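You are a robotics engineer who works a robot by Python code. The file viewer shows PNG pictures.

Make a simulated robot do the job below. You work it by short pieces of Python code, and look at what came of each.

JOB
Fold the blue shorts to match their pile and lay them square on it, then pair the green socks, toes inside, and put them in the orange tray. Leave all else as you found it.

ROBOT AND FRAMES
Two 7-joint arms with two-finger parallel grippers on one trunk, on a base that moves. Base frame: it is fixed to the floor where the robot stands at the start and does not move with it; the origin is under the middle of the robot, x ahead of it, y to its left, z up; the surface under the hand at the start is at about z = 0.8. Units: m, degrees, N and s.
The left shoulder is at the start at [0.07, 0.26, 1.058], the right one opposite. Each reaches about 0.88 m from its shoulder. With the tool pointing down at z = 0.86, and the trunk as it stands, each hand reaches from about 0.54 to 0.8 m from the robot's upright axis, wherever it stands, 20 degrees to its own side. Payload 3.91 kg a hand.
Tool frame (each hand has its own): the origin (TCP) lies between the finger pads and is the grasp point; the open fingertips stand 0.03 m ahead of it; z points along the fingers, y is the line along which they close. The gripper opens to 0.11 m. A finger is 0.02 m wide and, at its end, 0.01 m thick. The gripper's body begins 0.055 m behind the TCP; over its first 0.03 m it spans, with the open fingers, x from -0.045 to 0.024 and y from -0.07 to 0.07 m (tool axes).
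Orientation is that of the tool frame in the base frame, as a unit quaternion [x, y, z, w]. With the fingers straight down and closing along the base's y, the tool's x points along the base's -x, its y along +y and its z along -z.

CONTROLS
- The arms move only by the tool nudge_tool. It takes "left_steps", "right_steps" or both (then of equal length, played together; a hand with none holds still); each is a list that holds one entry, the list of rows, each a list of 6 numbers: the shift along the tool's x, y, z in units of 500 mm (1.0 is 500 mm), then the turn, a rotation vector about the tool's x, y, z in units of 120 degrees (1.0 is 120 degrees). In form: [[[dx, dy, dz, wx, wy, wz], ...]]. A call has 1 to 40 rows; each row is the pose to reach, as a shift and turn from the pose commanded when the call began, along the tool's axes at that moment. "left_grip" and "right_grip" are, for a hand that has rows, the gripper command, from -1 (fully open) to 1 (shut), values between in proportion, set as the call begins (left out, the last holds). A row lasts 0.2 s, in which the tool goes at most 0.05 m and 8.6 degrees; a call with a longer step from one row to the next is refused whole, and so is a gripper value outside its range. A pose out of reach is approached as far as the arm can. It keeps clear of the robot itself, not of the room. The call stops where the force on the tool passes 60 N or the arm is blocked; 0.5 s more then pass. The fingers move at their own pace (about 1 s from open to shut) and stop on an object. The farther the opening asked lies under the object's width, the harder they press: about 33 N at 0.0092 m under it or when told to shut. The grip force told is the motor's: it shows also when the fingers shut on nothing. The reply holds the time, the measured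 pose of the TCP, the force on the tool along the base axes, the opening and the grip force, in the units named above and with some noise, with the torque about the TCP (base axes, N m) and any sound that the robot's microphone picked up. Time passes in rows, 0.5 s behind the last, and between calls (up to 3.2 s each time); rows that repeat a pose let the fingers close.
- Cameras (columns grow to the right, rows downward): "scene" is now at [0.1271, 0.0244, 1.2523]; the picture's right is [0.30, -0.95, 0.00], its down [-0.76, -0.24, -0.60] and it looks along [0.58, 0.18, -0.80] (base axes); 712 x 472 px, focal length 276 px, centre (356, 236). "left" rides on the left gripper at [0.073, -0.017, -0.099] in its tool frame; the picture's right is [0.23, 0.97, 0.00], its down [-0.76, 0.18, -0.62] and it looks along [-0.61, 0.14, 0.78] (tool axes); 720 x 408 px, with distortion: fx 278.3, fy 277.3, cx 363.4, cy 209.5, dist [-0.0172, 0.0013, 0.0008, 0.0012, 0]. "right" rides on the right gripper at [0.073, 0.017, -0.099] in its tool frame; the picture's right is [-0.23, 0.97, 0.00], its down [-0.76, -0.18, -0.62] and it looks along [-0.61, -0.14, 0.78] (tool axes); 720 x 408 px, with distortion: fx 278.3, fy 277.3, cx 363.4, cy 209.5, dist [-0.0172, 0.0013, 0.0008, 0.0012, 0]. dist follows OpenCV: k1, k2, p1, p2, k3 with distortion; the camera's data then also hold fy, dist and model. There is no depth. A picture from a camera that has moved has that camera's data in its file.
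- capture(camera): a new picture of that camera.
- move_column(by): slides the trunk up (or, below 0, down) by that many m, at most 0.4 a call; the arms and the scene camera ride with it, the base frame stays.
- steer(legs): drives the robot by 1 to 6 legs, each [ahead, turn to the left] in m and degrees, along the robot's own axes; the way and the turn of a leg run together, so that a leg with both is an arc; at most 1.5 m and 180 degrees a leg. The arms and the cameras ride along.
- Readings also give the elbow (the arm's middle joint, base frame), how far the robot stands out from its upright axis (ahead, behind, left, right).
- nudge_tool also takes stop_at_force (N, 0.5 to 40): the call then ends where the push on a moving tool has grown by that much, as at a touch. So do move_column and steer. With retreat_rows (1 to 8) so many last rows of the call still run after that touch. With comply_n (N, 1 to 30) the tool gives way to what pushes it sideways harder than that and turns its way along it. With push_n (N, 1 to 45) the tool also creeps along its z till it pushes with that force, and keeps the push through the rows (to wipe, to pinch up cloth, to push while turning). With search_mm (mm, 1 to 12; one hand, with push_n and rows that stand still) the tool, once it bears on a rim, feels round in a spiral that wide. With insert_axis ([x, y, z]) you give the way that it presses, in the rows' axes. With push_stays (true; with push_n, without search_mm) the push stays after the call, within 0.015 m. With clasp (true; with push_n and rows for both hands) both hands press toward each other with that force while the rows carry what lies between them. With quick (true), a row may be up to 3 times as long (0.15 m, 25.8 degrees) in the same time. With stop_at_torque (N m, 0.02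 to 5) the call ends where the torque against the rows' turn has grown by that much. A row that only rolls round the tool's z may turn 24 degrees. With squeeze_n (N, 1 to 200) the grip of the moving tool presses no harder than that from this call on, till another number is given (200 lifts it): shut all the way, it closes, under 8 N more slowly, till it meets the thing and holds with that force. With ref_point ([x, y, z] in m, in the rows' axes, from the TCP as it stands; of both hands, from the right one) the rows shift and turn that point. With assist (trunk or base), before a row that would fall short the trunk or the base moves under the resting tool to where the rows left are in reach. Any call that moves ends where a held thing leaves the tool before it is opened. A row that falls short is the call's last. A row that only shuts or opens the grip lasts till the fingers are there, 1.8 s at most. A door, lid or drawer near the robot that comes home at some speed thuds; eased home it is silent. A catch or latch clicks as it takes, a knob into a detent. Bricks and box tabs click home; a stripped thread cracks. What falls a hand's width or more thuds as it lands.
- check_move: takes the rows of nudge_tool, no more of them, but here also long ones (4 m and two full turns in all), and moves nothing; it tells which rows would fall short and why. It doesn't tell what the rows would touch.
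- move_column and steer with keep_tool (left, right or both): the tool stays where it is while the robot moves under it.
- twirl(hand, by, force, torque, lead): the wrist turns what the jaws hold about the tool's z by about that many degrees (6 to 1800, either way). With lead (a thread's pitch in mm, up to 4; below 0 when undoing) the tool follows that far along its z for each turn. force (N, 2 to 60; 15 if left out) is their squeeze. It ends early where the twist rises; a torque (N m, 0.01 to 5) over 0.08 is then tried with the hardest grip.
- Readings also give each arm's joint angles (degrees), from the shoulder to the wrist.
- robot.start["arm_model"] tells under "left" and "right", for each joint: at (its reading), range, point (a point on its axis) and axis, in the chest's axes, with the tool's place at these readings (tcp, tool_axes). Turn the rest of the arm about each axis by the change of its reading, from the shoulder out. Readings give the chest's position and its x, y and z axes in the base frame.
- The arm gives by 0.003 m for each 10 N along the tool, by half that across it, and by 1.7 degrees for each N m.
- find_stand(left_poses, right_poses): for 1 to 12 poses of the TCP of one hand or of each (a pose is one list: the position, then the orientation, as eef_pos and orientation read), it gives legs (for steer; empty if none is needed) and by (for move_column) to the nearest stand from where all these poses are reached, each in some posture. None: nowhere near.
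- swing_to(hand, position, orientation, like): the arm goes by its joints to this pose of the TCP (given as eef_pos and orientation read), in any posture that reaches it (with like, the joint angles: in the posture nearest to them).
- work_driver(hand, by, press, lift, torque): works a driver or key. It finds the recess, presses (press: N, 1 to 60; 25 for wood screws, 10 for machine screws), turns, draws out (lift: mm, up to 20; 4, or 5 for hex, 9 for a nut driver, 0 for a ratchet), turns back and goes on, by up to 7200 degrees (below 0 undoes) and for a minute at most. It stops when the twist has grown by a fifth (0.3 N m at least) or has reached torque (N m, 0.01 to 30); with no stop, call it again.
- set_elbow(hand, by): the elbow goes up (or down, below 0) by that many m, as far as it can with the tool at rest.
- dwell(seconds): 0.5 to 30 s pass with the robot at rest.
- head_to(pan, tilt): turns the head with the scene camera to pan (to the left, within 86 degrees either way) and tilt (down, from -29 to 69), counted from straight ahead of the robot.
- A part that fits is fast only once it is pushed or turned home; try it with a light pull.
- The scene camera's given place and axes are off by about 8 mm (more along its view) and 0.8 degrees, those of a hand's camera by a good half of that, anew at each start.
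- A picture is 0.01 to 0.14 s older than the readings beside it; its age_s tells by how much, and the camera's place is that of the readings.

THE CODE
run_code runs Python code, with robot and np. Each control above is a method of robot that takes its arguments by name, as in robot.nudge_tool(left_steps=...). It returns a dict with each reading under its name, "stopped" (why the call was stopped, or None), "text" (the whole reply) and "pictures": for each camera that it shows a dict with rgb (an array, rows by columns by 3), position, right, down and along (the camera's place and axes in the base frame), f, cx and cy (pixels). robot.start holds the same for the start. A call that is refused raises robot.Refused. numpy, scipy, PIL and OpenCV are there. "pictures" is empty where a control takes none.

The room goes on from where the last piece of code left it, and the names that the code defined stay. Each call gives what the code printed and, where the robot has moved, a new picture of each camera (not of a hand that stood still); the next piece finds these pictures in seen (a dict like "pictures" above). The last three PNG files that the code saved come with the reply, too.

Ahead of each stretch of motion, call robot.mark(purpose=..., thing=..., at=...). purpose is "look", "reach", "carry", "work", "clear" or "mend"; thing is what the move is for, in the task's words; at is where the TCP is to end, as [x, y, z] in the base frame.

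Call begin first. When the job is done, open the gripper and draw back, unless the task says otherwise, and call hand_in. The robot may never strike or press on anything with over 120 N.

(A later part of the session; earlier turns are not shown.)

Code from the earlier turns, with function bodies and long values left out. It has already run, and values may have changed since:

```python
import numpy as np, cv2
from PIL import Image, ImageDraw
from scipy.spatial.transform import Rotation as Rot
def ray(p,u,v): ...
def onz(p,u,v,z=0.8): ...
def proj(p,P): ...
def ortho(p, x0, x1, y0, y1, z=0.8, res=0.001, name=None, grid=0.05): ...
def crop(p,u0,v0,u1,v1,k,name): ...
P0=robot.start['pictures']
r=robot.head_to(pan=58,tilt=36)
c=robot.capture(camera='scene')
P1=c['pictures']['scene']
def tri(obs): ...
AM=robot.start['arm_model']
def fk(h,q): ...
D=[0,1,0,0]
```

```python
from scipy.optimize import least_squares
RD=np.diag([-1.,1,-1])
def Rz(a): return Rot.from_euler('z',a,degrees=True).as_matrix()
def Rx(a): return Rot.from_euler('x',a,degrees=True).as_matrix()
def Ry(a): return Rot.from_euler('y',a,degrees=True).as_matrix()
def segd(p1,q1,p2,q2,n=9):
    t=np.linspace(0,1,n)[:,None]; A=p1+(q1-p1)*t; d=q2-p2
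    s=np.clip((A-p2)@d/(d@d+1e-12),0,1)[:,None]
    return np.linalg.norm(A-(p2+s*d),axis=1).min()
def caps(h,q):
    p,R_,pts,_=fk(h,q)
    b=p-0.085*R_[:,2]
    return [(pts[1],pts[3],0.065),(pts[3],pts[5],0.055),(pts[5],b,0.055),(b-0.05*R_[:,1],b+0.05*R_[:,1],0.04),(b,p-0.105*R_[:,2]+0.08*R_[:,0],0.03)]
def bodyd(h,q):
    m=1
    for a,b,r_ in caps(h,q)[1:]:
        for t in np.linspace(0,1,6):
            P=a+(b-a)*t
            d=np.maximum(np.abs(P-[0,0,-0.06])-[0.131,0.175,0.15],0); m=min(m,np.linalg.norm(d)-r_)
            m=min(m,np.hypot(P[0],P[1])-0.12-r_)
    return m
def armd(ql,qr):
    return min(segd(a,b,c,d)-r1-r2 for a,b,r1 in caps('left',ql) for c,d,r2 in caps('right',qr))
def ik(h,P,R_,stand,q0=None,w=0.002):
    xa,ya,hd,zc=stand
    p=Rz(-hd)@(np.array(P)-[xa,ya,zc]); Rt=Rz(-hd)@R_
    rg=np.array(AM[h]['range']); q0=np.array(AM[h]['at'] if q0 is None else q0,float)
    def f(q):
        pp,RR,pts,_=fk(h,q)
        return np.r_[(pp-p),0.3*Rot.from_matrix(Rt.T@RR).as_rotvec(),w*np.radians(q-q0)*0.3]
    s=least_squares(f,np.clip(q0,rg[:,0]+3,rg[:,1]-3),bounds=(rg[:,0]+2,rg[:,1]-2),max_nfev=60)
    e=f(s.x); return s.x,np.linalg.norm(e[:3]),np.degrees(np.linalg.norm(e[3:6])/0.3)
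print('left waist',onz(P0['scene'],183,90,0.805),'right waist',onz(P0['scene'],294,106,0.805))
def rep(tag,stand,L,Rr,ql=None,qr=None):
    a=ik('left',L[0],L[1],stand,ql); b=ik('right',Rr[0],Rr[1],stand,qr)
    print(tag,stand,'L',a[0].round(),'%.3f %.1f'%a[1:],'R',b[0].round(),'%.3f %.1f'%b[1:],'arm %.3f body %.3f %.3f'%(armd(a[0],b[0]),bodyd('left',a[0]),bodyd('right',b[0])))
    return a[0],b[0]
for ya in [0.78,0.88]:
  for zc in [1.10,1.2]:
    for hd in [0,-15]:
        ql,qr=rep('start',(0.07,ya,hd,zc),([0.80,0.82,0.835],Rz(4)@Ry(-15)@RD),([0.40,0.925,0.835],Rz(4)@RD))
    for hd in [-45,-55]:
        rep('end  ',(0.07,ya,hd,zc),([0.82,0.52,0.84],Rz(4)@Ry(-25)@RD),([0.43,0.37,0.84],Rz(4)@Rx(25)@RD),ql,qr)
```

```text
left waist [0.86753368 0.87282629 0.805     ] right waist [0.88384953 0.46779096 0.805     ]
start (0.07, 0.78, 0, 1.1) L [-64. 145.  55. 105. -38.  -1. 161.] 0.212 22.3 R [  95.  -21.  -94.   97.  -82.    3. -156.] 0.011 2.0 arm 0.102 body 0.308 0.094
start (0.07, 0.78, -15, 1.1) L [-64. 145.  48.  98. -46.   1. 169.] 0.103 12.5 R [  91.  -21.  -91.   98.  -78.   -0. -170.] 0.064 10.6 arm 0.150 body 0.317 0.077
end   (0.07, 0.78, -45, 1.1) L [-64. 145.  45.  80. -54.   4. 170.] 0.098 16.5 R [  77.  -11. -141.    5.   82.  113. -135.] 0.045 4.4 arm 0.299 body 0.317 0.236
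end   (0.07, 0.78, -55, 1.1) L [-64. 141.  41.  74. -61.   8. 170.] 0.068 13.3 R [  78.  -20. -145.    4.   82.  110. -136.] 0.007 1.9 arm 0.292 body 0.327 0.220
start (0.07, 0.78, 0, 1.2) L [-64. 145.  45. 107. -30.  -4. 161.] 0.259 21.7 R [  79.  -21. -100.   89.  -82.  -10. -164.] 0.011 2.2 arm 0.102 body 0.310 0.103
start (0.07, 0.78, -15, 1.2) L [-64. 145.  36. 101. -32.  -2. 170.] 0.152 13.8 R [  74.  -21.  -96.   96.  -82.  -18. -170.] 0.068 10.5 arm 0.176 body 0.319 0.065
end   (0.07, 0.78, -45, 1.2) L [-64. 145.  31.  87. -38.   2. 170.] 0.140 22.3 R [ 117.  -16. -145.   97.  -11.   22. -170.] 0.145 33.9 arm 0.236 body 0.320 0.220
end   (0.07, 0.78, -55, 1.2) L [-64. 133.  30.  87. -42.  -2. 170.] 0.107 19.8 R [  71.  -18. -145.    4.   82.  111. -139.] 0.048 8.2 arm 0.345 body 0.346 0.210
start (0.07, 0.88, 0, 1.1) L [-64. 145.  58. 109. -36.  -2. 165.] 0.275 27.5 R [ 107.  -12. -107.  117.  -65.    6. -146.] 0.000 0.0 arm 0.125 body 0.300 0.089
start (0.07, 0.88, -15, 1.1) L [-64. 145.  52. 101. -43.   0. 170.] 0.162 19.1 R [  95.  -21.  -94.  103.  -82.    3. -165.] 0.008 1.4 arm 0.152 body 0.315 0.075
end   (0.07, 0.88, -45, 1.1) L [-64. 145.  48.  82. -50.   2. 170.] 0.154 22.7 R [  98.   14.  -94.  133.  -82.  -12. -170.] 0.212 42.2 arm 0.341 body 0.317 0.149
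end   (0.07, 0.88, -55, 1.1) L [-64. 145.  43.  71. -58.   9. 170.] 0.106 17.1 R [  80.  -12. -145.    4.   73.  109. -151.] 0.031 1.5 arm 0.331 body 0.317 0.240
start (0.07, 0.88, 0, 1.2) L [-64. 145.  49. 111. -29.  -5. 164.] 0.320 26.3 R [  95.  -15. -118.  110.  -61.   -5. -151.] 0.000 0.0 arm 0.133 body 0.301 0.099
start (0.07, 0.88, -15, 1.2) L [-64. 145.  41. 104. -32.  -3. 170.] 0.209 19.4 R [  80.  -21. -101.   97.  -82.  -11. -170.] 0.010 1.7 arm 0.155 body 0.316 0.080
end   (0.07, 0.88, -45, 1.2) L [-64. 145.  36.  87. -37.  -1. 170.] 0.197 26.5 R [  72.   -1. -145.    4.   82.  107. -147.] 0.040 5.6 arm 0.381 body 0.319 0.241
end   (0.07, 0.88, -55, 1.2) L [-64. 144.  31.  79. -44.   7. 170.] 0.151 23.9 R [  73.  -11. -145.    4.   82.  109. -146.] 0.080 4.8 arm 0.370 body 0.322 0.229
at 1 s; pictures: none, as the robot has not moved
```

```python
for h in ['left','right']: print(h,fk(h,[0]*7)[3].round(2).tolist())
Z={h:fk(h,[0]*7) for h in AM}
def rot(a,th):
    th=np.asarray(th,float); K=np.array([[0,-a[2],a[1]],[a[2],0,-a[0]],[-a[1],a[0],0]])
    return np.eye(3)+np.sin(th)[...,None,None]*K+(1-np.cos(th))[...,None,None]*(K@K)
AX={h:np.round(Z[h][3]) for h in AM}
wrap=lambda a:(a+180)%360-180
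import warnings; warnings.filterwarnings('ignore')
def ikall(h,p,Rt,n=120,margin=2):
    A=AX[h]; S=np.array([0.07,0.26 if h=='left' else -0.26,0]); W=p-0.19*Rt[:,2]
    u=np.array([0.031,0,-0.378]); v0=np.array([-0.031,0,-0.310])
    d=np.linalg.norm(W-S); es=np.radians(np.linspace(10.4,144,300)); L=np.linalg.norm(u+rot(A[3],es)@v0,axis=1)
    if d>L[0] or d<L[-1]: return np.zeros((0,7)),np.zeros((0,3))
    e=np.interp(-d,-L,es); R4=rot(A[3],e); w0=u+R4@v0
    a=w0/np.linalg.norm(w0); b=(W-S)/d; c=np.cross(a,b); R0=rot(c/np.linalg.norm(c),np.arctan2(np.linalg.norm(c),a@b))
    Rs=rot(b,np.linspace(0,2*np.pi,n,endpoint=False))@R0
    e1=Rot.from_matrix(Rs).as_euler('YXZ',degrees=True)
    sg=np.array([A[0][1],A[1][0],A[2][2]])
    Rw=np.transpose(Rs@R4,(0,2,1))@Rt@RD.T
    mid='ZYZ' if abs(A[5][1])>0.5 else 'ZXZ'
    e2=Rot.from_matrix(Rw).as_euler(mid,degrees=True); sg2=np.array([A[4][2],A[5][:2].sum(),A[6][2]])
    rg=np.array(AM[h]['range']); out=[]; el=[]
    for s1 in (e1,wrap(e1*[1,-1,1]+180)):
        for s2 in (e2,wrap(e2*[1,-1,1]+[180,0,180])):
            q=np.c_[s1*sg,np.full(n,np.degrees(e)),s2*sg2]
            ok=np.all((q>=rg[:,0]+margin)&(q<=rg[:,1]-margin),axis=1); out.append(q[ok]); el.append((S+Rs@u)[ok])
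    return np.vstack(out),np.vstack(el)
def ikw(h,P,R_,stand,**k):
    xa,ya,hd,zc=stand
    return ikall(h,Rz(-hd)@(np.array(P)-[xa,ya,zc]),Rz(-hd)@R_,**k)
def fam(h,P,R_,stand):
    q,el=ikw(h,P,R_,stand)
    if not len(q): return 'none'
    s=''
    for nm,m in (('up',q[:,5]>0),('dn',q[:,5]<=0)):
        if m.any(): s+=' %s%d%s'%(nm,m.sum(),q[m][np.argmax(np.min(np.minimum(q[m]-np.array(AM[h]['range'])[:,0],np.array(AM[h]['range'])[:,1]-q[m]),axis=1))].round().astype(int).tolist())
    return s
q,el=ikw('left',[0.4243,0.4697,0.9695],RD,(0,0,0,1.0578)); print(q.round()); print(fk('left',q[0])[0])
q,el=ikw('right',[0.3152,0.0319,0.9555],RD,(0,0,0,1.0578)); print(q.round()); print(fk('right',q[0])[0])
# reach maps, left arm, tool straight down, any yaw
for zc in [1.06,1.15,1.25,1.35]:
    print('zc',zc)
    for x in np.arange(0.8,0.19,-0.05):
        row=''
        for y in np.arange(0.8,-0.41,-0.05):
            q=np.vstack([ikw('left',[x,y,0.835],Rz(a)@RD,(0,0,0,zc),n=60)[0] for a in (0,180)])
            up=(q[:,5]>0).any(); dn=(q[:,5]<=0).any()
            row+=' '+('B' if up and dn else 'u' if up else 'd' if dn else '.')
        print('%.2f'%x,row)
```

```text
5.   16.  115.    0.  -78.   30.]
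 [ -15.  117.   13.  115.    0.  -76.   29.]
 [ -14.  120.   10.  115.    0.  -73.   28.]
 [ -13.  122.    7.  115.    0.  -71.   27.]
 [ -13.  124.    5.  115.    0.  -68.   25.]
 [ -12.  126.    3.  115.    0.  -66.   24.]
 [ -12.  129.    1.  115.    0.  -64.   23.]
 [ -12.  131.   -1.  115.    0.  -61.   21.]
 [ -12.  133.   -3.  115.    0.  -59.   19.]
 [ -13.  136.   -5.  115.    0.  -57.   17.]
 [ -13.  138.   -6.  115.    0.  -55.   15.]
 [ -13.  140.   -8.  115.    0.  -53.   13.]
 [ -14.  142.  -10.  115.    0.  -51.   10.]
 [ -14.  145.  -11.  115.    0.  -49.    8.]
 [ -57.  101.   71.  115.   -0.   99. -144.]
 [ -47.  102.   59.  115.   -0.   97. -144.]
 [ -39.  103.   49.  115.   -0.   94. -145.]
 [ -32.  105.   40.  115.   -0.   91. -146.]
 [ -27.  107.   34.  115.   -0.   89. -146.]
 [ -23.  109.   28.  115.   -0.   86. -147.]
 [ -20.  111.   23.  115.   -0.   83. -148.]
 [ -18.  113.   19.  115.   -0.   81. -149.]
 [ -16.  115.   16.  115.   -0.   78. -150.]
 [ -15.  117.   13.  115.   -0.   76. -151.]
 [ -14.  120.   10.  115.   -0.   73. -152.]
 [ -13.  122.    7.  115.   -0.   71. -153.]
 [ -13.  124.    5.  115.   -0.   68. -155.]
 [ -12.  126.    3.  115.   -0.   66. -156.]
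 [ -12.  129.    1.  115.   -0.   64. -157.]
 [ -12.  131.   -1.  115.   -0.   61. -159.]
 [ -12.  133.   -3.  115.   -0.   59. -161.]
 [ -13.  136.   -5.  115.   -0.   57. -163.]
 [ -13.  138.   -6.  115.   -0.   55. -165.]
 [ -13.  140.   -8.  115.   -0.   53. -167.]
 [ -14.  142.  -10.  115.   -0.   51. -170.]]
[0.47375131 0.65320727 0.08840563]
[[ 165.  -20. -134.  122.   -0.  -33.   46.]
 [ 163.  -18. -133.  122.    0.  -33.   51.]
 [ 161.  -17. -131.  122.    0.  -33.   56.]
 [ 159.  -15. -130.  122.    0.  -34.   61.]
 [ 158.  -14. -129.  122.    0.  -34.   66.]
 [ 156.  -12. -127.  122.    0.  -35.   71.]
 [ 154.  -11. -126.  122.    0.  -36.   75.]
 [ 152.   -9. -124.  122.    0.  -38.   79.]
 [ 150.   -8. -123.  122.    0.  -39.   83.]
 [ 148.   -7. -121.  122.    0.  -41.   87.]
 [ 146.   -6. -120.  122.    0.  -43.   90.]
 [ 144.   -5. -118.  122.    0.  -45.   93.]
 [ 141.   -3. -116.  122.    0.  -47.   95.]
 [ 139.   -2. -114.  122.    0.  -49.   98.]
 [ 137.   -2. -113.  122.    0.  -51.  100.]
 [ 135.   -1. -111.  122.    0.  -53.  102.]
 [ 133.    0. -109.  122.    0.  -56.  104.]
 [ 130.    1. -107.  122.    0.  -58.  106.]
 [ 128.    2. -105.  122.    0.  -61.  108.]
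 [ 126.    2. -103.  122.    0.  -63.  109.]
 [ 123.    3. -102.  122.    0.  -66.  110.]
 [ 121.    3. -100.  122.    0.  -68.  112.]
 [ 119.    3.  -98.  122.    0.  -71.  113.]
 [ 116.    4.  -96.  122.    0.  -73.  114.]
 [ 114.    4.  -94.  122.    0.  -76.  115.]
 [ 112.    4.  -92.  122.    0.  -79.  116.]
 [ 109.    4.  -90.  122.    0.  -81.  117.]
 [ 107.    4.  -88.  122.    0.  -84.  118.]
 [ 105.    4.  -86.  122.    0.  -87.  118.]
 [ 102.    4.  -84.  122.    0.  -89.  119.]
 [ 100.    3.  -82.  122.    0.  -92.  120.]
 [  97.    3.  -80.  122.    0.  -95.  120.]
 [  95.    3.  -78.  122.    0.  -98.  121.]
 [  93.    2.  -76.  122.    0. -100.  122.]
 [  90.    1.  -74.  122.    0. -103.  122.]
 [  88.    1.  -72.  122.    0. -106.  122.]
 [  86.   -0.  -70.  122.    0. -109.  123.]
 [  84.   -1.  -68.  122.    0. -112.  123.]
 [ 165.  -20. -134.  122.    0.   33. -134.]
 [ 163.  -18. -133.  122.   -0.   33. -129.]
 [ 161.  -17. -131.  122.   -0.   33. -124.]
 [ 159.  -15. -130.  122.   -0.   34. -119.]
 [ 158.  -14. -129.  122.   -0.   34. -114.]
 [ 156.  -12. -127.  122.   -0.   35. -109.]
 [ 154.  -11. -126.  122.   -0.   36. -105.]
 [ 152.   -9. -124.  122.   -0.   38. -101.]
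 [ 150.   -8. -123.  122.   -0.   39.  -97.]
 [ 148.   -7. -121.  122.   -0.   41.  -93.]
 [ 146.   -6. -120.  122.   -0.   43.  -90.]
 [ 144.   -5. -118.  122.   -0.   45.  -87.]
 [ 141.   -3. -116.  122.   -0.   47.  -85.]
 [ 139.   -2. -114.  122.   -0.   49.  -82.]
 [ 137.   -2. -113.  122.   -0.   51.  -80.]
 [ 135.   -1. -111.  122.   -0.   53.  -78.]
 [ 133.    0. -109.  122.   -0.   56.  -76.]
 [ 130.    1. -107.  122.   -0.   58.  -74.]
 [ 128.    2. -105.  122.   -0.   61.  -72.]
 [ 126.    2. -103.  122.   -0.   63.  -71.]
 [ 123.    3. -102.  122.   -0.   66.  -70.]
 [ 121.    3. -100.  122.   -0.   68.  -68.]
 [ 119.    3.  -98.  122.   -0.   71.  -67.]
 [ 116.    4.  -96.  122.   -0.   73.  -66.]
 [ 114.    4.  -94.  122.   -0.   76.  -65.]
 [ 112.    4.  -92.  122.   -0.   79.  -64.]
 [ 109.    4.  -90.  122.   -0.   81.  -63.]
 [ 107.    4.  -88.  122.   -0.   84.  -62.]
 [ 105.    4.  -86.  122.   -0.   87.  -62.]
 [ 102.    4.  -84.  122.   -0.   89.  -61.]
 [ 100.    3.  -82.  122.   -0.   92.  -60.]
 [  97.    3.  -80.  122.   -0.   95.  -60.]
 [  95.    3.  -78.  122.   -0.   98.  -59.]
 [  93.    2.  -76.  122.   -0.  100.  -58.]
 [  90.    1.  -74.  122.   -0.  103.  -58.]
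 [  88.    1.  -72.  122.   -0.  106.  -58.]
 [  86.   -0.  -70.  122.   -0.  109.  -57.]
 [  84.   -1.  -68.  122.   -0.  112.  -57.]]
[0.43056422 0.16157615 0.01212339]
zc 1.06
0.80  . . . . . . . . . . . . . . . . . . . . . . . . .
0.75  . . . . . . . . . B B B B B . . . . . . . . . . .
0.70  . . . . . . B B B B B B B B B B B . . . . . . . .
0.65  . . . . B B B B B B B B B B B B B B B . . . . . .
0.60  . . B B B B B B B B B B B B B B B B B B . . . . .
0.55  . B B B B B B B B B B B B B B B B B B B . . . . .
0.50  . B B B B B B B B B B B B B B B B B B B B . . . .
0.45  B B B B B B B B B B B B B B B B B B B B B . . . .
0.40  B B B B B B B B B B B B B B B B B B B B B . . . .
0.35  B B B B B B B B B B . . . B B B B B B B B . . . .
0.30  B B B B B B B B . . . . . . . B B B B B . . . . .
0.25  B B B B B B B . . . . . . . . . B B B B . . . . .
0.20  B B B B B B . . . . . . . . . . B B B . . . . . .
zc 1.15
0.80  . . . . . . . . . . . . . . . . . . . . . . . . .
0.75  . . . . . . . . . . . . . . . . . . . . . . . . .
0.70  . . . . . . B B B B B B B B B B . . . . . . . . .
0.65  . . . . B B B B B B B B B B B B B B . . . . . . .
0.60  . . . B B B B B B B B B B B B B B B B . . . . . .
0.55  . . B B B B B B B B B B B B B B B B B B . . . . .
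0.50  . B B B B B B B B B B B B B B B B B B B . . . . .
0.45  B B B B B B B B B B B B B B B B B B B B B . . . .
0.40  B B B B B B B B B B B B B B B B B B B B B . . . .
0.35  B B B B B B B B B B B B B B B B B B B B B . . . .
0.30  B B B B B B B B B . . . . . B B B B B B B . . . .
0.25  B B B B B B B B . . . . . . . B B B B B . . . . .
0.20  B B B B B B B . . . . . . . . . B B B B . . . . .
zc 1.25
0.80  . . . . . . . . . . . . . . . . . . . . . . . . .
0.75  . . . . . . . . . . . . . . . . . . . . . . . . .
0.70  . . . . . . . . B B B B B B B . . . . . . . . . .
0.65  . . . . . B B B B B B B B B B B B . . . . . . . .
0.60  . . . . B B B B B B B B B B B B B B B . . . . . .
0.55  . . B B B B B B B B B B B B B B B B B B . . . . .
0.50  . B B B B B B B B B B B B B B B B B B B . . . . .
0.45  . B B B B B B B B B B B B B B B B B B B . . . . .
0.40  B B B B B B B B B B B B B B B B B B B B B . . . .
0.35  B B B B B B B B B B B B B B B B B B B B B . . . .
0.30  B B B B B B B B B B B B B B B B B B B B B . . . .
0.25  B B B B B B B B B B B . B B B B B B B B B . . . .
0.20  B B B B B B B B B . . . . . B B B B B B B . . . .
zc 1.35
0.80  . . . . . . . . . . . . . . . . . . . . . . . . .
0.75  . . . . . . . . . . . . . . . . . . . . . . . . .
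0.70  . . . . . . . . . . . . . . . . . . . . . . . . .
0.65  . . . . . . . . B B B B B B B . . . . . . . . . .
0.60  . . . . . B B B B B B B B B B B B . . . . . . . .
0.55  . . . . B B B B B B B B B B B B B B B . . . . . .
0.50  . . . B B B B B B B B B B B B B B B B . . . . . .
0.45  . . B B B B B B B B B B B B B B B B B B . . . . .
0.40  . B B B B B B B B B B B B B B B B B B B . . . . .
0.35  B B B B B B B B B B B B B B B B B B B B B . . . .
0.30  B B B B B B B B B B B B B B B B B B B B B . . . .
0.25  B B B B B B B B B B B B B B B B B B B B B . . . .
0.20  B B B B B B B B B B B B B B B B B B B B B . . . .
at 1 s; pictures: none, as the robot has not moved
```

```python
for h in ['left','right']: print(h,AX[h].tolist())
def ikall(h,p,Rt,step=4,margin=2):
    A=AX[h]; S=np.array([0.07,0.26 if h=='left' else -0.26,0]); W=p-0.19*Rt[:,2]
    rg=np.array(AM[h]['range']); u=np.array([0.031,0,-0.378]); v0=np.array([-0.031,0,-0.232])
    es=np.radians(np.linspace(12.5,146,300)); w=u+rot(A[3],es)@v0; L=np.linalg.norm(w,axis=1)
    dots=np.einsum('ij,ij->i',w,rot(A[3],es)@A[4])
    q7=np.radians(np.arange(-170,171,step)); q6=np.radians(np.arange(-114,115,2.))
    R6=(Rt@RD.T)@rot(A[6],-q7); R5=R6[:,None]@rot(A[5],-q6)[None]
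    P5=W-R5@np.array([0,0,-0.078])-S; d=np.linalg.norm(P5,axis=-1)
    g=np.einsum('ijk,ijk->ij',P5,R5@A[4])-np.interp(-d,-L,dots); g[(d>L[0])|(d<L[-1])]=np.nan
    I,J=np.nonzero(g[:,:-1]*g[:,1:]<0)
    if not len(I): return np.zeros((0,7)),np.zeros((0,3))
    t=g[I,J]/(g[I,J]-g[I,J+1]); a6=q6[J]+t*(q6[1]-q6[0]); R5=R6[I]@rot(A[5],-a6)
    P5=W-R5@np.array([0,0,-0.078])-S; d=np.linalg.norm(P5,axis=-1); e=np.interp(-d,-L,es); R4=rot(A[3],e)
    def fr(a,b):
        a=a/np.linalg.norm(a,axis=1)[:,None]; c=np.cross(a,b); c/=np.linalg.norm(c,axis=1)[:,None]; return np.stack([a,c,np.cross(a,c)],-1)
    Rs=fr(P5,R5@A[4])@np.transpose(fr(u+R4@v0,R4@A[4]),(0,2,1))
    a5=Rot.from_matrix(np.transpose(Rs@R4,(0,2,1))@R5).as_rotvec()@A[4]
    e1=Rot.from_matrix(Rs).as_euler('YXZ',degrees=True); sg=np.array([A[0][1],A[1][0],A[2][2]])
    out=[];el=[]
    for s1 in (e1,wrap(e1*[1,-1,1]+180)):
        q=np.c_[s1*sg,np.degrees(np.c_[e,a5,a6,q7[I]])]
        ok=np.all((q>=rg[:,0]+margin)&(q<=rg[:,1]-margin),axis=1); out.append(q[ok]); el.append((S+Rs@u)[ok])
    return np.vstack(out),np.vstack(el)
q,el=ikw('left',[0.4243,0.4697,0.9695],RD,(0,0,0,1.0578)); print(np.c_[q.round(),el.round(2)]); print(fk('left',q[0])[0])
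q,el=ikw('right',[0.3152,0.0319,0.9555],RD,(0,0,0,1.0578)); print(np.c_[q.round(),el.round(2)]); print(fk('right',q[0])[0])
for zc in [1.06,1.15,1.25,1.35]:
    print('zc',zc,' y from 0.8 to -0.4')
    for x in np.arange(0.8,0.19,-0.05):
        row=''
        for y in np.arange(0.8,-0.41,-0.05):
            q=np.vstack([ikw('left',[x,y,0.835],Rz(a)@RD,(0,0,0,zc),step=6)[0] for a in (0,180)])
            up=(q[:,1]>90).any(); dn=(q[:,1]<=90).any()
            row+=' '+('B' if up and dn else 'f' if up else 'n' if dn else '.')
        print('%.2f'%x,row)
```

```text
left [[0.0, -1.0, -0.0], [1.0, 0.0, 0.0], [-0.0, -0.0, 1.0], [0.0, -1.0, -0.0], [1.0, 0.0, 0.0], [0.0, -1.0, -0.0], [-0.0, -0.0, 1.0]]
right [[0.0, -1.0, -0.0], [-1.0, 0.0, -0.0], [0.0, 0.0, -1.0], [-0.0, -1.0, -0.0], [-1.0, 0.0, -0.0], [-0.0, -1.0, -0.0], [0.0, 0.0, -1.0]]
[[151.     4.   139.   115.    19.    38.   154.     0.27   0.31   0.32]
 [144.    -2.   127.   115.    37.    36.   158.     0.31   0.27   0.3 ]
 [135.    -7.   114.   114.    55.    34.   162.     0.35   0.24   0.26]
 [122.    -9.    96.   112.    77.    29.   166.     0.39   0.23   0.2 ]
 [-22.   130.    23.   112.   -70.    31.   134.     0.19   0.54   0.22]
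 [-18.   141.     5.   114.   -49.    35.   138.     0.19   0.5    0.27]]
[ 0.42436158  0.46946568 -0.08745531]
[[ 1.33e+02 -5.00e+00 -9.80e+01  1.21e+02 -5.60e+01  3.00e+01 -1.38e+02
   3.50e-01 -2.00e-01  2.50e-01]
 [ 1.50e+02 -1.00e+01 -1.17e+02  1.22e+02 -2.70e+01  3.20e+01 -1.34e+02
   2.70e-01 -1.70e-01  3.10e-01]
 [ 1.64e+02 -1.90e+01 -1.33e+02  1.22e+02  0.00e+00  3.30e+01 -1.30e+02
   1.90e-01 -1.20e-01  3.30e-01]]
[ 0.31515739  0.03145559 -0.10153164]
zc 1.06  y from 0.8 to -0.4
0.80  . . . . . . . . . . . . . . . . . . . . . . . . .
0.75  . . . . . . . . . n n n n n . . . . . . . . . . .
0.70  . . . . . . n n n n n n n n n n n . . . . . . . .
0.65  . . . . n n n n n n n n n n n n n . . . . . . . .
0.60  . . n n n B B n n n n n n n n n n n . . . . . . .
0.55  . n n B B B B B B n n n n n n n n n . . . . . . .
0.50  . B B B B B B B B B B n n n n n n n n . . . . . .
0.45  B B B B B B B B B B n . n n n n n n n . . . . . .
0.40  B B B B B B B B B . . . . . n n n n n . . . . . .
0.35  B B B B B B B . n . . . . n . . n n n . . . . . .
0.30  B B B B B B . B . . . . . . . n . n n . . . . . .
0.25  B B B B B . B . . . . . . . . . n . . . . . . . .
0.20  B B B B B B . . . . . . . . . . . . . . . . . . .
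zc 1.15  y from 0.8 to -0.4
0.80  . . . . . . . . . . . . . . . . . . . . . . . . .
0.75  . . . . . . . . . . . . . . . . . . . . . . . . .
0.70  . . . . . . n n n n n n n n n n . . . . . . . . .
0.65  . . . . n n n n n n n n n n n n n . . . . . . . .
0.60  . . . n n n n n n n n n n n n n n n . . . . . . .
0.55  . . n n n n B n n n n n n n n n n n . . . . . . .
0.50  . n n B B B B B B n n n n n n n n n n . . . . . .
0.45  n n B B B B B B B n . n n n n n n n n . . . . . .
0.40  n B B B B B B B f n . . . . n n n n n . . . . . .
0.35  B B B B B B B B . n n n n . . n n n n . . . . . .
0.30  B B B B B B n f B . . . . . n . . n . . . . . . .
0.25  B B B B B B B . . . . . . . . n . n . . . . . . .
0.20  B B B B B . B . . . . . . . . . . . . . . . . . .
zc 1.25  y from 0.8 to -0.4
0.80  . . . . . . . . . . . . . . . . . . . . . . . . .
0.75  . . . . . . . . . . . . . . . . . . . . . . . . .
0.70  . . . . . . . . n n n n n n n . . . . . . . . . .
0.65  . . . . . n n n n n n n n n n n n . . . . . . . .
0.60  . . . . n n n n n n n n n n n n n n . . . . . . .
0.55  . . n n n n n n n n n n n n n n n n . . . . . . .
0.50  . n n n n n n n n n n n n n n n n n n . . . . . .
0.45  . n n n n n n n n n n n n n n n n n n . . . . . .
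0.40  n n n n n n n n n n n n n n n n n n n . . . . . .
0.35  n n n B B B n n n . . n . n n n n n n . . . . . .
0.30  n B B B B B B n . . . . . . . n n n . . . . . . .
0.25  B B B B B B B . n n . . . n . n n . . . . . . . .
0.20  B B B B B B f . . . . . . . . . . . . . . . . . .
zc 1.35  y from 0.8 to -0.4
0.80  . . . . . . . . . . . . . . . . . . . . . . . . .
0.75  . . . . . . . . . . . . . . . . . . . . . . . . .
0.70  . . . . . . . . . . . . . . . . . . . . . . . . .
0.65  . . . . . . . . n n n n n n n . . . . . . . . . .
0.60  . . . . . n n n n n n n n n n n n . . . . . . . .
0.55  . . . . n n n n n n n n n n n n n n . . . . . . .
0.50  . . . n n n n n n n n n n n n n n n n . . . . . .
0.45  . . n n n n n n n n n n n n n n n n n . . . . . .
0.40  . n n n n n n n n n n n n n n n n n n . . . . . .
0.35  n n n n n n n n n n n n n n n n n n n n . . . . .
0.30  n n n n n n n n n n n n n n n n n n n n . . . . .
0.25  n n n n n n n n n n n n n n n n n n n n . . . . .
0.20  n B n n B n n n n n n n n n n n n n n n n . . . .
at 1 s; pictures: none, as the robot has not moved
```

```python
def ikall(h,p,Rt,step=2,margin=2):
    A=AX[h]; S=np.array([0.07,0.26 if h=='left' else -0.26,0]); W=p-0.19*Rt[:,2]
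    rg=np.array(AM[h]['range']); u=np.array([0.031,0,-0.378]); v0=np.array([-0.031,0,-0.232])
    es=np.radians(np.linspace(12.5,150,300)); w=u+rot(A[3],es)@v0; L=np.linalg.norm(w,axis=1)
    dots=np.einsum('ij,ij->i',w,rot(A[3],es)@A[4])
    q7=np.radians(np.arange(-170,171,step)); q6=np.radians(np.arange(-114,115,1.5))
    RT=Rt@RD.T
    R5=(RT@rot(A[6],-q7))[:,None]@rot(A[5],-q6)[None]
    P5=W-R5@np.array([0,0,-0.078])-S; d=np.linalg.norm(P5,axis=-1)
    g=np.einsum('ijk,ijk->ij',P5,R5@A[4])-np.interp(-d,-L,dots); g[(d>L[0])|(d<L[-1])]=np.nan
    I,J=np.nonzero(g[:,:-1]*g[:,1:]<0); t=g[I,J]/(g[I,J]-g[I,J+1]); a6=q6[J]+t*(q6[1]-q6[0]); a7=q7[I]
    I,J=np.nonzero(g[:-1]*g[1:]<0); t=g[I,J]/(g[I,J]-g[I+1,J]); a6=np.r_[a6,q6[J]]; a7=np.r_[a7,q7[I]+t*(q7[1]-q7[0])]
    if not len(a6): return np.zeros((0,7)),np.zeros((0,3))
    R5=RT@rot(A[6],-a7)@rot(A[5],-a6)
    P5=W-R5@np.array([0,0,-0.078])-S; d=np.linalg.norm(P5,axis=-1); e=np.interp(-d,-L,es); R4=rot(A[3],e)
    def fr(a,b):
        a=a/np.linalg.norm(a,axis=1)[:,None]; c=np.cross(a,b); c/=np.linalg.norm(c,axis=1)[:,None]; return np.stack([a,c,np.cross(a,c)],-1)
    Rs=fr(P5,R5@A[4])@np.transpose(fr(u+R4@v0,R4@A[4]),(0,2,1))
    a5=Rot.from_matrix(np.transpose(Rs@R4,(0,2,1))@R5).as_rotvec()@A[4]
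    e1=Rot.from_matrix(Rs).as_euler('YXZ',degrees=True); sg=np.array([A[0][1],A[1][0],A[2][2]])
    out=[];el=[]
    for s1 in (e1,wrap(e1*[1,-1,1]+180)):
        q=np.c_[s1*sg,np.degrees(np.c_[e,a5,a6,a7])]
        ok=np.all((q>=rg[:,0]+margin)&(q<=rg[:,1]-margin),axis=1); out.append(q[ok]); el.append((S+Rs@u)[ok])
    return np.vstack(out),np.vstack(el)
np.set_printoptions(suppress=True,linewidth=170)
def show(h,P,R_,stand,k=3):
    q,el=ikw(h,P,R_,stand)
    o=np.argsort(el[:,2])[::max(1,len(q)//k)]
    print(h,np.round(P,3),stand,len(q))
    for i in o: print('    ',q[i].round().astype(int),el[i].round(2),'body %.3f'%bodyd(h,q[i]))
show('left',[0.4243,0.4697,0.9695],RD,(0,0,0,1.0578),12)
show('left',[0.70,0.26,0.835],RD,(0,0,0,1.15),12)
show('left',[0.70,0.26,0.835],Rz(180)@RD,(0,0,0,1.15),12)
show('left',[0.55,0.1,0.835],RD,(0,0,0,1.15),12)
show('left',[0.55,0.1,0.835],Rz(180)@RD,(0,0,0,1.15),12)
for zc in [1.06,1.15,1.25,1.35]:
    print('zc',zc,' y from 0.8 to -0.4')
    for x in np.arange(0.8,0.19,-0.05):
        row=''
        for y in np.arange(0.8,-0.41,-0.05):
            q=np.vstack([ikw('left',[x,y,0.835],Rz(a)@RD,(0,0,0,zc))[0] for a in (0,180)])
            up=(q[:,5]>-15).any(); dn=(q[:,5]<=-15).any()
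            row+=' '+('B' if up and dn else 'u' if up else 'd' if dn else '.')
        print('%.2f'%x,row)
```

```text
left [0.424 0.47  0.97 ] (0, 0, 0, 1.0578) 24
     [ 152   56 -145  111  -80   29  132] [0.2  0.56 0.19] body 0.334
     [120 -10  93 111  80  29 166] [0.4  0.23 0.19] body 0.234
     [124  -9  98 112  75  30 166] [0.39 0.23 0.21] body 0.231
     [-22 130  23 112 -70  31 134] [0.19 0.54 0.22] body 0.326
     [128  -9 103 113  68  32 164] [0.37 0.23 0.23] body 0.229
     [-20 135  14 113 -61  33 136] [0.19 0.52 0.25] body 0.319
     [-19 136  13 113 -59  33 136] [0.19 0.52 0.25] body 0.318
     [-18 139   7 114 -52  34 137] [0.19 0.5  0.27] body 0.312
     [-18 141   5 114 -49  35 138] [0.19 0.5  0.27] body 0.309
     [142  -3 124 114  41  36 159] [0.32 0.26 0.29] body 0.231
     [148   1 134 115  28  37 156] [0.29 0.29 0.31] body 0.235
     [151   4 139 115  19  38 154] [0.27 0.31 0.32] body 0.237
left [0.7   0.26  0.835] (0, 0, 0, 1.15) 119
     [  55    0    0   54    0 -108    0] [ 0.4   0.26 -0.19] body 0.224
     [  55    0   -5   53   13 -108  -10] [ 0.4   0.26 -0.19] body 0.225
     [  56    1   -8   52   23 -108  -18] [ 0.4   0.26 -0.19] body 0.227
     [  57    0  -12   48   36 -108  -28] [ 0.4   0.26 -0.18] body 0.231
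     [  59    0  -14   46   43 -108  -34] [ 0.41  0.25 -0.17] body 0.233
     [  61   -1  -16   40   54 -106  -44] [ 0.42  0.25 -0.16] body 0.238
     [  63    2   15   36  -59 -105   49] [ 0.42  0.28 -0.15] body 0.252
     [  65   -3  -13   31   64 -102  -55] [ 0.42  0.23 -0.13] body 0.244
     [ 67   4  11  27 -67 -99  58] [ 0.43  0.29 -0.12] body 0.265
     [ 69  -6  -6  22  69 -93 -62] [ 0.43  0.22 -0.1 ] body 0.250
     [  89    0  136   18   71   42 -116] [ 0.45  0.28 -0.03] body 0.278
     [  91    3 -135   27  -67   40  122] [ 0.45  0.26 -0.01] body 0.274
     [  93   -5  138   33   61   41 -128] [ 0.45  0.25 -0.  ] body 0.272
     [  96   -5  144   40   54   43 -136] [0.45 0.24 0.01] body 0.270
left [0.7   0.26  0.835] (0, 0, 0, 1.15) 110
     [  55    0    5   53  -13 -108 -170] [ 0.4   0.26 -0.19] body 0.225
     [  56    1   -8   52   23 -108  162] [ 0.4   0.26 -0.19] body 0.227
     [  57    0  -12   48   36 -108  152] [ 0.4   0.26 -0.18] body 0.231
     [  59    0  -14   46   43 -108  146] [ 0.41  0.25 -0.17] body 0.233
     [  61    1   16   40  -54 -106 -136] [ 0.42  0.27 -0.16] body 0.246
     [  63    2   15   36  -59 -105 -131] [ 0.42  0.28 -0.15] body 0.252
     [  65    3   13   31  -64 -102 -125] [ 0.42  0.29 -0.13] body 0.260
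     [  67    4   11   27  -67  -99 -122] [ 0.43  0.29 -0.12] body 0.265
     [  69    6    6   22  -69  -93 -118] [ 0.43  0.3  -0.1 ] body 0.272
     [ 89   0 136  18  71  42  64] [ 0.45  0.28 -0.03] body 0.278
     [ 91  -3 135  27  67  40  58] [ 0.45  0.26 -0.01] body 0.274
     [  93    5 -138   33  -61   41  -52] [ 0.45  0.27 -0.  ] body 0.277
     [ 96  -5 144  40  54  43  44] [0.45 0.24 0.01] body 0.270
left [0.55  0.1   0.835] (0, 0, 0, 1.15) 14
     [ 89  12 -98  83 -81   0 161] [ 0.45  0.31 -0.01] body 0.287
     [  90   12 -101   83  -79    2  162] [ 0.45  0.31 -0.  ] body 0.287
     [  91   12 -101   83  -79    2  162] [ 0.45  0.31 -0.  ] body 0.287
     [  92   11 -104   84  -77    3  163] [0.45 0.3  0.  ] body 0.286
     [  93   11 -106   84  -75    4  164] [0.45 0.3  0.01] body 0.286
     [  94   11 -107   85  -74    5  164] [0.45 0.3  0.01] body 0.286
     [  95   11 -109   85  -72    6  165] [0.45 0.3  0.02] body 0.285
     [  96   10 -112   86  -70    7  166] [0.45 0.3  0.03] body 0.284
     [  96   10 -113   86  -69    8  166] [0.45 0.3  0.03] body 0.283
     [  98   10 -115   86  -67    9  167] [0.45 0.29 0.04] body 0.282
     [  99    9 -118   87  -64   10  168] [0.45 0.29 0.05] body 0.280
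     [  99    9 -118   87  -64   10  168] [0.45 0.29 0.05] body 0.280
     [ 101    8 -121   87  -61   12  170] [0.44 0.29 0.06] body 0.278
     [ 101    8 -122   88  -60   12  170] [0.44 0.28 0.06] body 0.277
left [0.55  0.1   0.835] (0, 0, 0, 1.15) 24
     [ 89  12 -98  83 -81   0 -19] [ 0.45  0.31 -0.01] body 0.287
     [  91   12 -101   83  -79    2  -18] [ 0.45  0.31 -0.  ] body 0.287
     [  93   11 -106   84  -75    4  -16] [0.45 0.3  0.01] body 0.286
     [  95   11 -109   85  -72    6  -15] [0.45 0.3  0.02] body 0.285
     [  96   10 -113   86  -69    8  -14] [0.45 0.3  0.03] body 0.283
     [  99    9 -118   87  -64   10  -12] [0.45 0.29 0.05] body 0.280
     [ 101    8 -121   87  -61   12  -10] [0.44 0.29 0.06] body 0.278
     [ 103    7 -125   88  -57   14   -9] [0.44 0.28 0.06] body 0.275
     [ 104    6 -128   89  -54   15   -7] [0.44 0.27 0.07] body 0.271
     [ 106    5 -132   89  -50   16   -5] [0.44 0.27 0.09] body 0.267
     [ 108    3 -136   90  -45   18   -3] [0.44 0.26 0.1 ] body 0.262
     [ 110    1 -141   91  -39   20   -1] [0.43 0.25 0.11] body 0.257
zc 1.06  y from 0.8 to -0.4
0.80  . . . . . . . . . . . . . . . . . . . . . . . . .
0.75  . . . . . . . . . d d d d d . . . . . . . . . . .
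0.70  . . . . . . d d d B B B B B d d d . . . . . . . .
0.65  . . . . d d B u u u u u u u u u B . . . . . . . .
0.60  . . d d B u u u u u u u u u u u u u . . . . . . .
0.55  . d d u u u u u u u u u u u u u u u . . . . . . .
0.50  . B u u u u u u u u u u u u u u u u u . . . . . .
0.45  B u u u u u u u u u u u u u u u u u u . . . . . .
0.40  B u u u u u u u u u u . . u u u u u u . . . . . .
0.35  u u u u u u u . u u . . . u u u u u u . . . . . .
0.30  u u u u u u u u . . . . . . . u u u u . . . . . .
0.25  u u u u u u u . . . . . . . . . u u . . . . . . .
0.20  u u u u u u . . . . . . . . . . . . . . . . . . .
zc 1.15  y from 0.8 to -0.4
0.80  . . . . . . . . . . . . . . . . . . . . . . . . .
0.75  . . . . . . . . . . . . . . . . . . . . . . . . .
0.70  . . . . . . d d d B B B B d d d . . . . . . . . .
0.65  . . . . d d B B u u u u u u u B B . . . . . . . .
0.60  . . . d B u u u u u u u u u u u u u . . . . . . .
0.55  . . d B u u u u u u u u u u u u u u . . . . . . .
0.50  . d B u u u u u u u u u u u u u u u u . . . . . .
0.45  d B u u u u u u u u u u u u u u u u u . . . . . .
0.40  B u u u u u u u u u u u u u u u u u u . . . . . .
0.35  B u u u u u u u . u u u u u . u u u u . . . . . .
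0.30  u u u u u u u u B . . . . . u . u u u . . . . . .
0.25  u u u u u u u d . . . . . . . u . u . . . . . . .
0.20  u u u u u . B . . . . . . . . . . . . . . . . . .
zc 1.25  y from 0.8 to -0.4
0.80  . . . . . . . . . . . . . . . . . . . . . . . . .
0.75  . . . . . . . . . . . . . . . . . . . . . . . . .
0.70  . . . . . . . . d d d d d d d . . . . . . . . . .
0.65  . . . . . d d B B B B B B B B B d . . . . . . . .
0.60  . . . . d B B B B B B B B B B B B d . . . . . . .
0.55  . . d B B B B B u u u B u u B B B B . . . . . . .
0.50  . d B B B B u u u B B B B u B u u B B . . . . . .
0.45  . B B B B B B B B B B B B B B B u u B . . . . . .
0.40  B B B B B B B B B B B d B B B B B B u . . . . . .
0.35  B B B u B B B B d d d d d d d B B B B . . . . . .
0.30  B B u B B B B d d d d d d . d d B B B . . . . . .
0.25  B B u B B B d d d d . . . d d d d d . . . . . . .
0.20  B B B B B d d d d . . . . . d . . . . . . . . . .
zc 1.35  y from 0.8 to -0.4
0.80  . . . . . . . . . . . . . . . . . . . . . . . . .
0.75  . . . . . . . . . . . . . . . . . . . . . . . . .
0.70  . . . . . . . . . . . . . . . . . . . . . . . . .
0.65  . . . . . . . . d B B B B d d . . . . . . . . . .
0.60  . . . . . d B B B B B B B B B B d . . . . . . . .
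0.55  . . . . B B B B B B B B B B B B B d . . . . . . .
0.50  . . . B B B B B B B B B B B B B B B d . . . . . .
0.45  . . B B B B B B B B B B B B B B B B B . . . . . .
0.40  . B B B B B B B B d d d d d B B B B B . . . . . .
0.35  B B B B B B B d d d d d d d d d B B B d . . . . .
0.30  B B B B B B d d d d d d d d d d d B d d . . . . .
0.25  B B B B B B d d d d d d d d d d d d d d . . . . .
0.20  B B B B B d d d d d d d d d d d d d d d d . . . .
at 1 s; pictures: none, as the robot has not moved
```

```python
def marg(h,q):
    rg=np.array(AM[h]['range']); return np.minimum(q-rg[:,0],rg[:,1]-q).min(axis=-1)
def upfam(h,P,R_,stand):
    q,el=ikw(h,P,R_,stand,step=4)
    m=(q[:,2]<-60)&(q[:,0]>60)&(q[:,5]>-40)
    return q[m]
def pair(stand,L,Rr):
    a=upfam('left',*L,stand); b=upfam('right',*Rr,stand)
    if not len(a) or not len(b): return (len(a),len(b))
    qa=a[np.argmax(marg('left',a))]; qb=b[np.argmax(marg('right',b))]
    return 'L%s m%.0f R%s m%.0f arm %.3f body %.3f %.3f'%(qa.round().astype(int).tolist(),marg('left',qa),qb.round().astype(int).tolist(),marg('right',qb),armd(qa,qb),bodyd('left',qa),bodyd('right',qb))
RF=Rz(180)@RD
for ya in [0.80,0.86,0.92]:
  for zc in [1.10,1.18]:
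    for hd in [5,-5,-15]:
        st=(0.07,ya,hd,zc); print('pick ',st,pair(st,([0.825,0.835,0.835],Rz(4)@Ry(-22)@RF),([0.405,0.925,0.835],Rz(4)@Ry(10)@RF)))
    for hd in [-45,-55,-65]:
        st=(0.07,ya,hd,zc); print('place',st,pair(st,([0.845,0.52,0.84],Rz(4)@Ry(-22)@RF),([0.44,0.37,0.84],Rz(4)@Rx(15)@RF)))
```

```text
pick  (0.07, 0.8, 5, 1.1) (0, 13)
pick  (0.07, 0.8, -5, 1.1) (55, 0)
pick  (0.07, 0.8, -15, 1.1) (37, 0)
place (0.07, 0.8, -45, 1.1) L[96, 10, -130, 34, -67, 14, -11] m17 R[104, 3, -121, 73, -57, 36, -64] m26 arm 0.226 body 0.285 0.265
place (0.07, 0.8, -55, 1.1) L[103, 31, -128, 60, -67, 3, -1] m17 R[104, -15, -129, 55, -54, 49, -70] m8 arm 0.227 body 0.321 0.237
place (0.07, 0.8, -65, 1.1) (15, 0)
pick  (0.07, 0.8, 5, 1.18) (0, 13)
pick  (0.07, 0.8, -5, 1.18) (23, 0)
pick  (0.07, 0.8, -15, 1.18) (44, 0)
place (0.07, 0.8, -45, 1.18) L[85, 6, -129, 20, -62, 14, -16] m18 R[94, 2, -119, 66, -59, 29, -70] m25 arm 0.223 body 0.275 0.271
place (0.07, 0.8, -55, 1.18) L[92, 30, -124, 54, -62, -2, -3] m22 R[95, -17, -134, 50, -49, 46, -70] m6 arm 0.227 body 0.322 0.239
place (0.07, 0.8, -65, 1.18) (30, 0)
pick  (0.07, 0.86, 5, 1.1) (0, 11)
pick  (0.07, 0.86, -5, 1.1) (0, 11)
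pick  (0.07, 0.86, -15, 1.1) (49, 0)
place (0.07, 0.86, -45, 1.1) (0, 23)
place (0.07, 0.86, -55, 1.1) L[97, 18, -129, 35, -68, 12, -9] m16 R[101, -18, -142, 42, -48, 62, -74] m5 arm 0.226 body 0.300 0.236
place (0.07, 0.86, -65, 1.1) (24, 0)
pick  (0.07, 0.86, 5, 1.18) (0, 13)
pick  (0.07, 0.86, -5, 1.18) (0, 10)
pick  (0.07, 0.86, -15, 1.18) (49, 0)
place (0.07, 0.86, -45, 1.18) (0, 27)
place (0.07, 0.86, -55, 1.18) (14, 0)
place (0.07, 0.86, -65, 1.18) (41, 0)
pick  (0.07, 0.92, 5, 1.1) (0, 6)
pick  (0.07, 0.92, -5, 1.1) (0, 10)
pick  (0.07, 0.92, -15, 1.1) L[96, -9, -130, 33, -61, 16, -20] m14 R[97, -17, -98, 100, -78, 15, 8] m6 arm 0.012 body 0.254 0.149
place (0.07, 0.92, -45, 1.1) (0, 16)
place (0.07, 0.92, -55, 1.1) (0, 0)
place (0.07, 0.92, -65, 1.1) (27, 0)
pick  (0.07, 0.92, 5, 1.18) (0, 8)
pick  (0.07, 0.92, -5, 1.18) (0, 12)
pick  (0.07, 0.92, -15, 1.18) L[85, -14, -136, 19, -55, 20, -22] m9 R[87, -18, -104, 95, -76, 6, 4] m5 arm 0.007 body 0.243 0.156
place (0.07, 0.92, -45, 1.18) (0, 12)
place (0.07, 0.92, -55, 1.18) (0, 0)
place (0.07, 0.92, -65, 1.18) (9, 0)
at 1 s; pictures: none, as the robot has not moved
```

```python
from scipy.spatial.transform import Slerp
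ST={'r':r}
def upd(r):
    ST['r']=r; return r
def cur(h):
    r=ST['r']; return np.array(r[h+'_eef_pos']),Rot.from_quat(r[h+'_orientation']).as_matrix()
def brief(r):
    print('t',r['clock'],'stopped',r['stopped'],'base',r['robot x, y, heading'],'chest z',r['chest position'][2])
    for h in ('left','right'):
        print(' ',h,r[h+'_eef_pos'],r[h+'_orientation'],'F',r[h+'_contact_force'],'w',r[h+'_gripper_width'],'gf',r[h+'_finger_force'],'q',r[h+'_joint angles'])
    extra=[l for l in r['text'].split('\n') if not any(l.startswith(k) for k in ('clock','left_','right_','trunk travel','robot x','stands out','chest','head pan'))]
    if extra: print('  >>',extra)
def stand():
    r=ST['r']; c=r['chest position']; a=r['chest axes'][0]
    return (c[0],c[1],np.degrees(np.arctan2(a[1],a[0])),c[2])
def torows(h,poses,start=None):
    p0,R0=cur(h) if start is None else start
    return [[ [float(v) for v in np.r_[R0.T@(np.array(p)-p0)/0.5, np.degrees(Rot.from_matrix(R0.T@R_).as_rotvec())/120]] for p,R_ in poses]]
def ease(n,a=0.25):
    # trapezoid speed profile, n samples ending at 1
    t=(np.arange(400)+0.5)/400; v=np.clip(np.minimum(t,1-t)/a,0.15,1); s=np.r_[0,np.cumsum(v)]; s/=s[-1]
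    return np.interp(np.arange(1,n+1)/n,np.linspace(0,1,401),s)
from scipy.interpolate import PchipInterpolator
def dense(keys,m=300,ts=None):
    P=np.array([k[0] for k in keys],float); Rs=Rot.from_matrix(np.array([k[1] for k in keys]))
    if ts is None:
        d=[max(np.linalg.norm(P[i+1]-P[i])/0.05,np.degrees((Rs[i].inv()*Rs[i+1]).magnitude())/8.6,1e-3) for i in range(len(P)-1)]
        ts=np.r_[0,np.cumsum(d)]
    ts=np.array(ts,float)/ts[-1]; t=np.linspace(0,1,m)
    return PchipInterpolator(ts,P)(t) if len(P)>2 else P[0]+t[:,None]*(P[1]-P[0]), Slerp(ts,Rs)(t)
def paths(keysd,v=0.04,w=7.5,nmin=2,ts=None,a=0.2):
    D={h:dense([cur(h)]+list(k),ts=ts) for h,k in keysd.items()}
    c=np.max([np.maximum(np.linalg.norm(np.diff(P,axis=0),axis=1)/v,np.degrees((R_[:-1].inv()*R_[1:]).magnitude())/w) for P,R_ in D.values()],axis=0)
    s=np.r_[0,np.cumsum(c+1e-9)]; n=max(nmin,int(np.ceil(s[-1]/(1-a*0.85)))); idx=np.interp(ease(n,a)*s[-1],s,np.arange(len(s)))
    out={}
    for h,(P,R_) in D.items():
        ii=np.arange(len(P)); idx=np.clip(idx,0,len(P)-1)
        out[h]=list(zip(np.array([np.interp(idx,ii,P[:,k]) for k in range(3)]).T,Slerp(ii,R_)(idx).as_matrix()))
    return out
def check(pd):
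    c=robot.check_move(**{h+'_steps':torows(h,p) for h,p in pd.items()}); print('check',len(list(pd.values())[0]),'rows:',c['text']); return c
def run(pd,**kw):
    r=upd(robot.nudge_tool(**{h+'_steps':torows(h,p) for h,p in pd.items()},**kw)); brief(r); return r
def quat(R_): return [float(v) for v in Rot.from_matrix(R_).as_quat()]
def gw(w): return float(np.clip(1-2*w/0.11,-1,1))
pd=paths({'right':[([0.37,-0.10,0.98],Rz(-85)@RD),([0.40,-0.24,1.0],Rz(-170)@RD)]})
check(pd)
show('left',[0.46,0.44,1.0],Rz(175)@RD,stand(),8)
show('right',[0.40,-0.24,1.0],Rz(-170)@RD,stand(),8)
```

```text
check 28 rows: every row is in reach
left [0.46 0.44 1.  ] (0.0002, 0.0003, np.float64(0.0), 1.0578) 27
     [ 148   48 -140  105  -81   33  -52] [0.23 0.53 0.21] body 0.327
     [ 149   48 -141  105  -79   33  -52] [0.23 0.53 0.22] body 0.326
     [128 -12 102 105  76  34  -8] [0.37 0.21 0.22] body 0.223
     [131 -12 107 106  71  36  -9] [0.36 0.21 0.24] body 0.222
     [134 -11 111 106  65  38 -11] [0.35 0.22 0.25] body 0.221
     [136 -10 116 107  60  39 -12] [0.34 0.22 0.26] body 0.221
     [-22 144  14 108 -55  40 -46] [0.21 0.48 0.28] body 0.304
     [143  -6 127 108  46  42 -16] [0.31 0.24 0.29] body 0.220
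     [148  -2 137 109  32  43 -20] [0.29 0.27 0.31] body 0.217
right [ 0.4  -0.24  1.  ] (0.0002, 0.0003, np.float64(0.0), 1.0578) 3
     [ 133   38 -103  129  -80   35  -10] [ 0.31 -0.47  0.21] body 0.221
     [-47 142  77 129 -80  35 -10] [ 0.31 -0.47  0.21] body 0.221
     [ 148   33 -126  129  -60   36   -9] [ 0.26 -0.44  0.27] body 0.218
at 1 s; pictures: scene
```

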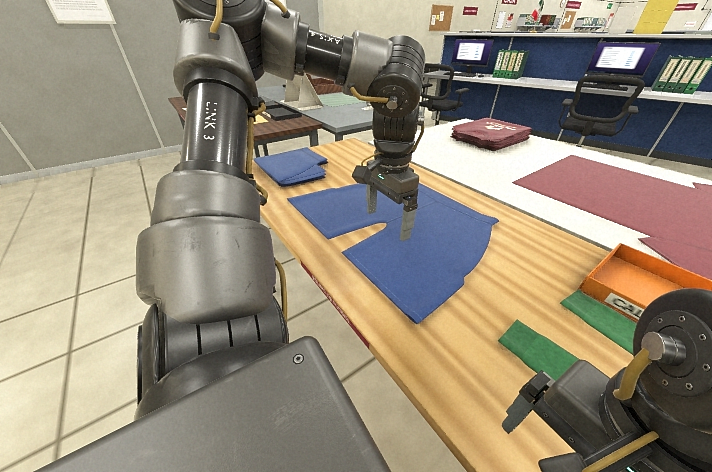

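```python
robot.mark(purpose='reach',thing='blue shorts',at=[0.56,0.36,1.05])
r=upd(robot.move_column(by=0.08)); brief(r)
q=upfam('left',[0.56,0.36,1.05],Rz(188)@RD,stand()); ql=q[np.argmax(marg('left',q))]; print(ql.round())
r=upd(robot.swing_to(hand='left',position=[0.56,0.36,1.05],orientation=quat(Rz(188)@RD),like=[float(v) for v in ql])); brief(r)
robot.mark(purpose='reach',thing='blue shorts',at=[0.42,-0.17,1.05])
pd=paths({'right':[([0.37,-0.07,1.045],Rz(-93)@RD),([0.42,-0.17,1.05],Rz(-186)@RD)]},w=8.2)
c=check(pd)
if 'every row' in c['text']: r=run(pd,right_grip=gw(0.07))
```

```text
t 3.0 stopped None base [-0.0033, -0.0026, -0.3] chest z 1.1378
  left [0.4247, 0.4695, 1.0486] [0.0, 1.0, -0.002, -0.001] F [-0.1, -0.2, 0.0] w 0.11 gf 0.0 q [-22.0, 130.5, 21.3, 112.7, -68.0, 31.5, 134.4]
  right [0.3159, 0.0324, 1.0348] [0.0, 1.0, 0.0, -0.001] F [0.1, -0.4, 0.1] w 0.11 gf 0.1 q [124.9, -4.4, -89.3, 120.5, -68.7, 28.3, -139.4]
[ 132.   33. -134.   88.  -73.   34.  -35.]
t 8.5 stopped None base [-0.0033, -0.0026, -0.3] chest z 1.1375
  left [0.56, 0.3604, 1.0496] [0.997, 0.072, -0.001, 0.001] F [0.0, -0.1, 0.0] w 0.11 gf 0.0 q [130.6, 34.0, -131.0, 87.6, -76.0, 33.3, -36.1]
  right [0.3152, 0.0316, 1.0354] [0.0, 1.0, 0.0, 0.0] F [-0.1, -0.3, 0.2] w 0.11 gf 0.0 q [125.0, -4.4, -89.2, 120.6, -68.7, 28.4, -139.3]
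check 28 rows: right hand would fall short: row 26, 27, 28 (row 26: joint 3, 7 at its end (1 is at the shoulder); short by 0.004 m and 172.0 degrees; another posture of the arm reaches the last pose; with assist the robot looks for a place from which the rows are in reach)
at 9 s; pictures: scene, right, left
```

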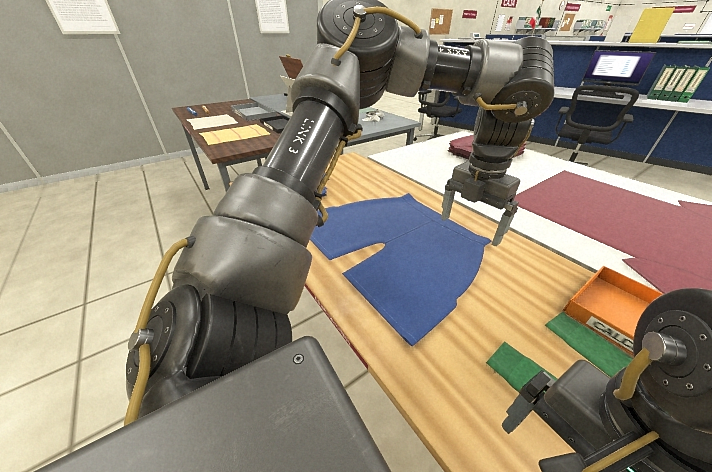

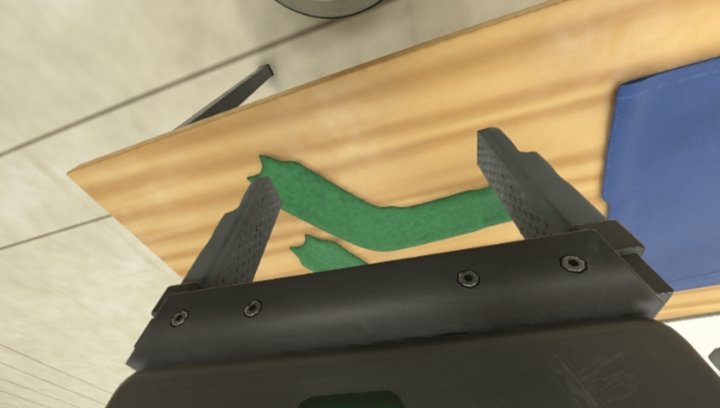

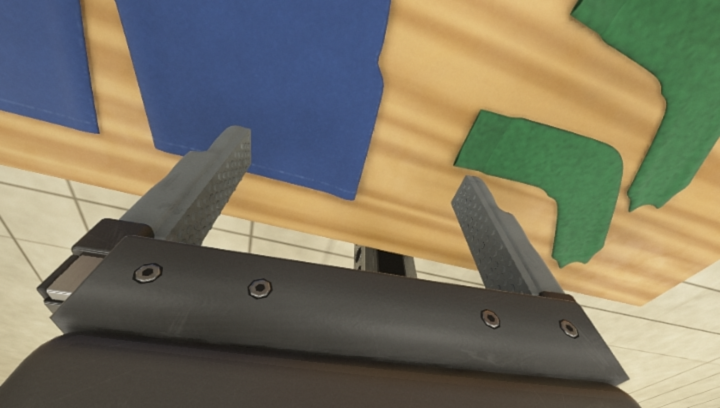

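```python
S2=dict(seen)
pd=paths({'right':[([0.37,-0.07,1.045],Rz(-88)@RD),([0.42,-0.17,1.05],Rz(-176)@RD)]},w=8.2)
c=check(pd)
if 'every row' in c['text']: r=run(pd,right_grip=gw(0.07))
for uv in [(354,255),(415,262),(380,255)]:
    print(uv,[onz(S2['left'],*uv,z=z).round(3) for z in (0.3,0.45,0.6)])
crop(S2['left'],320,220,460,300,7,'c1.png')
```

```text
check 26 rows: every row is in reach
t 14.1 stopped None base [-0.0033, -0.0026, -0.3] chest z 1.1382
  left [0.5601, 0.3599, 1.0494] [0.997, 0.072, -0.001, 0.001] F [-0.1, 0.0, 0.0] w 0.11 gf 0.1 q [130.4, 34.0, -131.0, 87.7, -75.9, 33.2, -36.0]
  right [0.42, -0.1699, 1.0505] [0.999, 0.035, 0.0, -0.001] F [0.0, -0.2, -0.1] w 0.07 gf 0.1 q [129.5, 26.5, -106.2, 124.2, -71.5, 30.2, 3.6]
  >> ["right joints allow a turn about the tool's z of: [160.0, -170.0]"]
(354, 255) [array([-0.262,  0.083,  0.3  ]), array([-0.104,  0.137,  0.45 ]), array([0.054, 0.191, 0.6  ])]
(415, 262) [array([-0.205, -0.195,  0.3  ]), array([-0.057, -0.092,  0.45 ]), array([0.09 , 0.011, 0.6  ])]
(380, 255) [array([-0.219, -0.025,  0.3  ]), array([-0.069,  0.048,  0.45 ]), array([0.081, 0.121, 0.6  ])]
at 14 s; pictures: scene, right, c1.png
```

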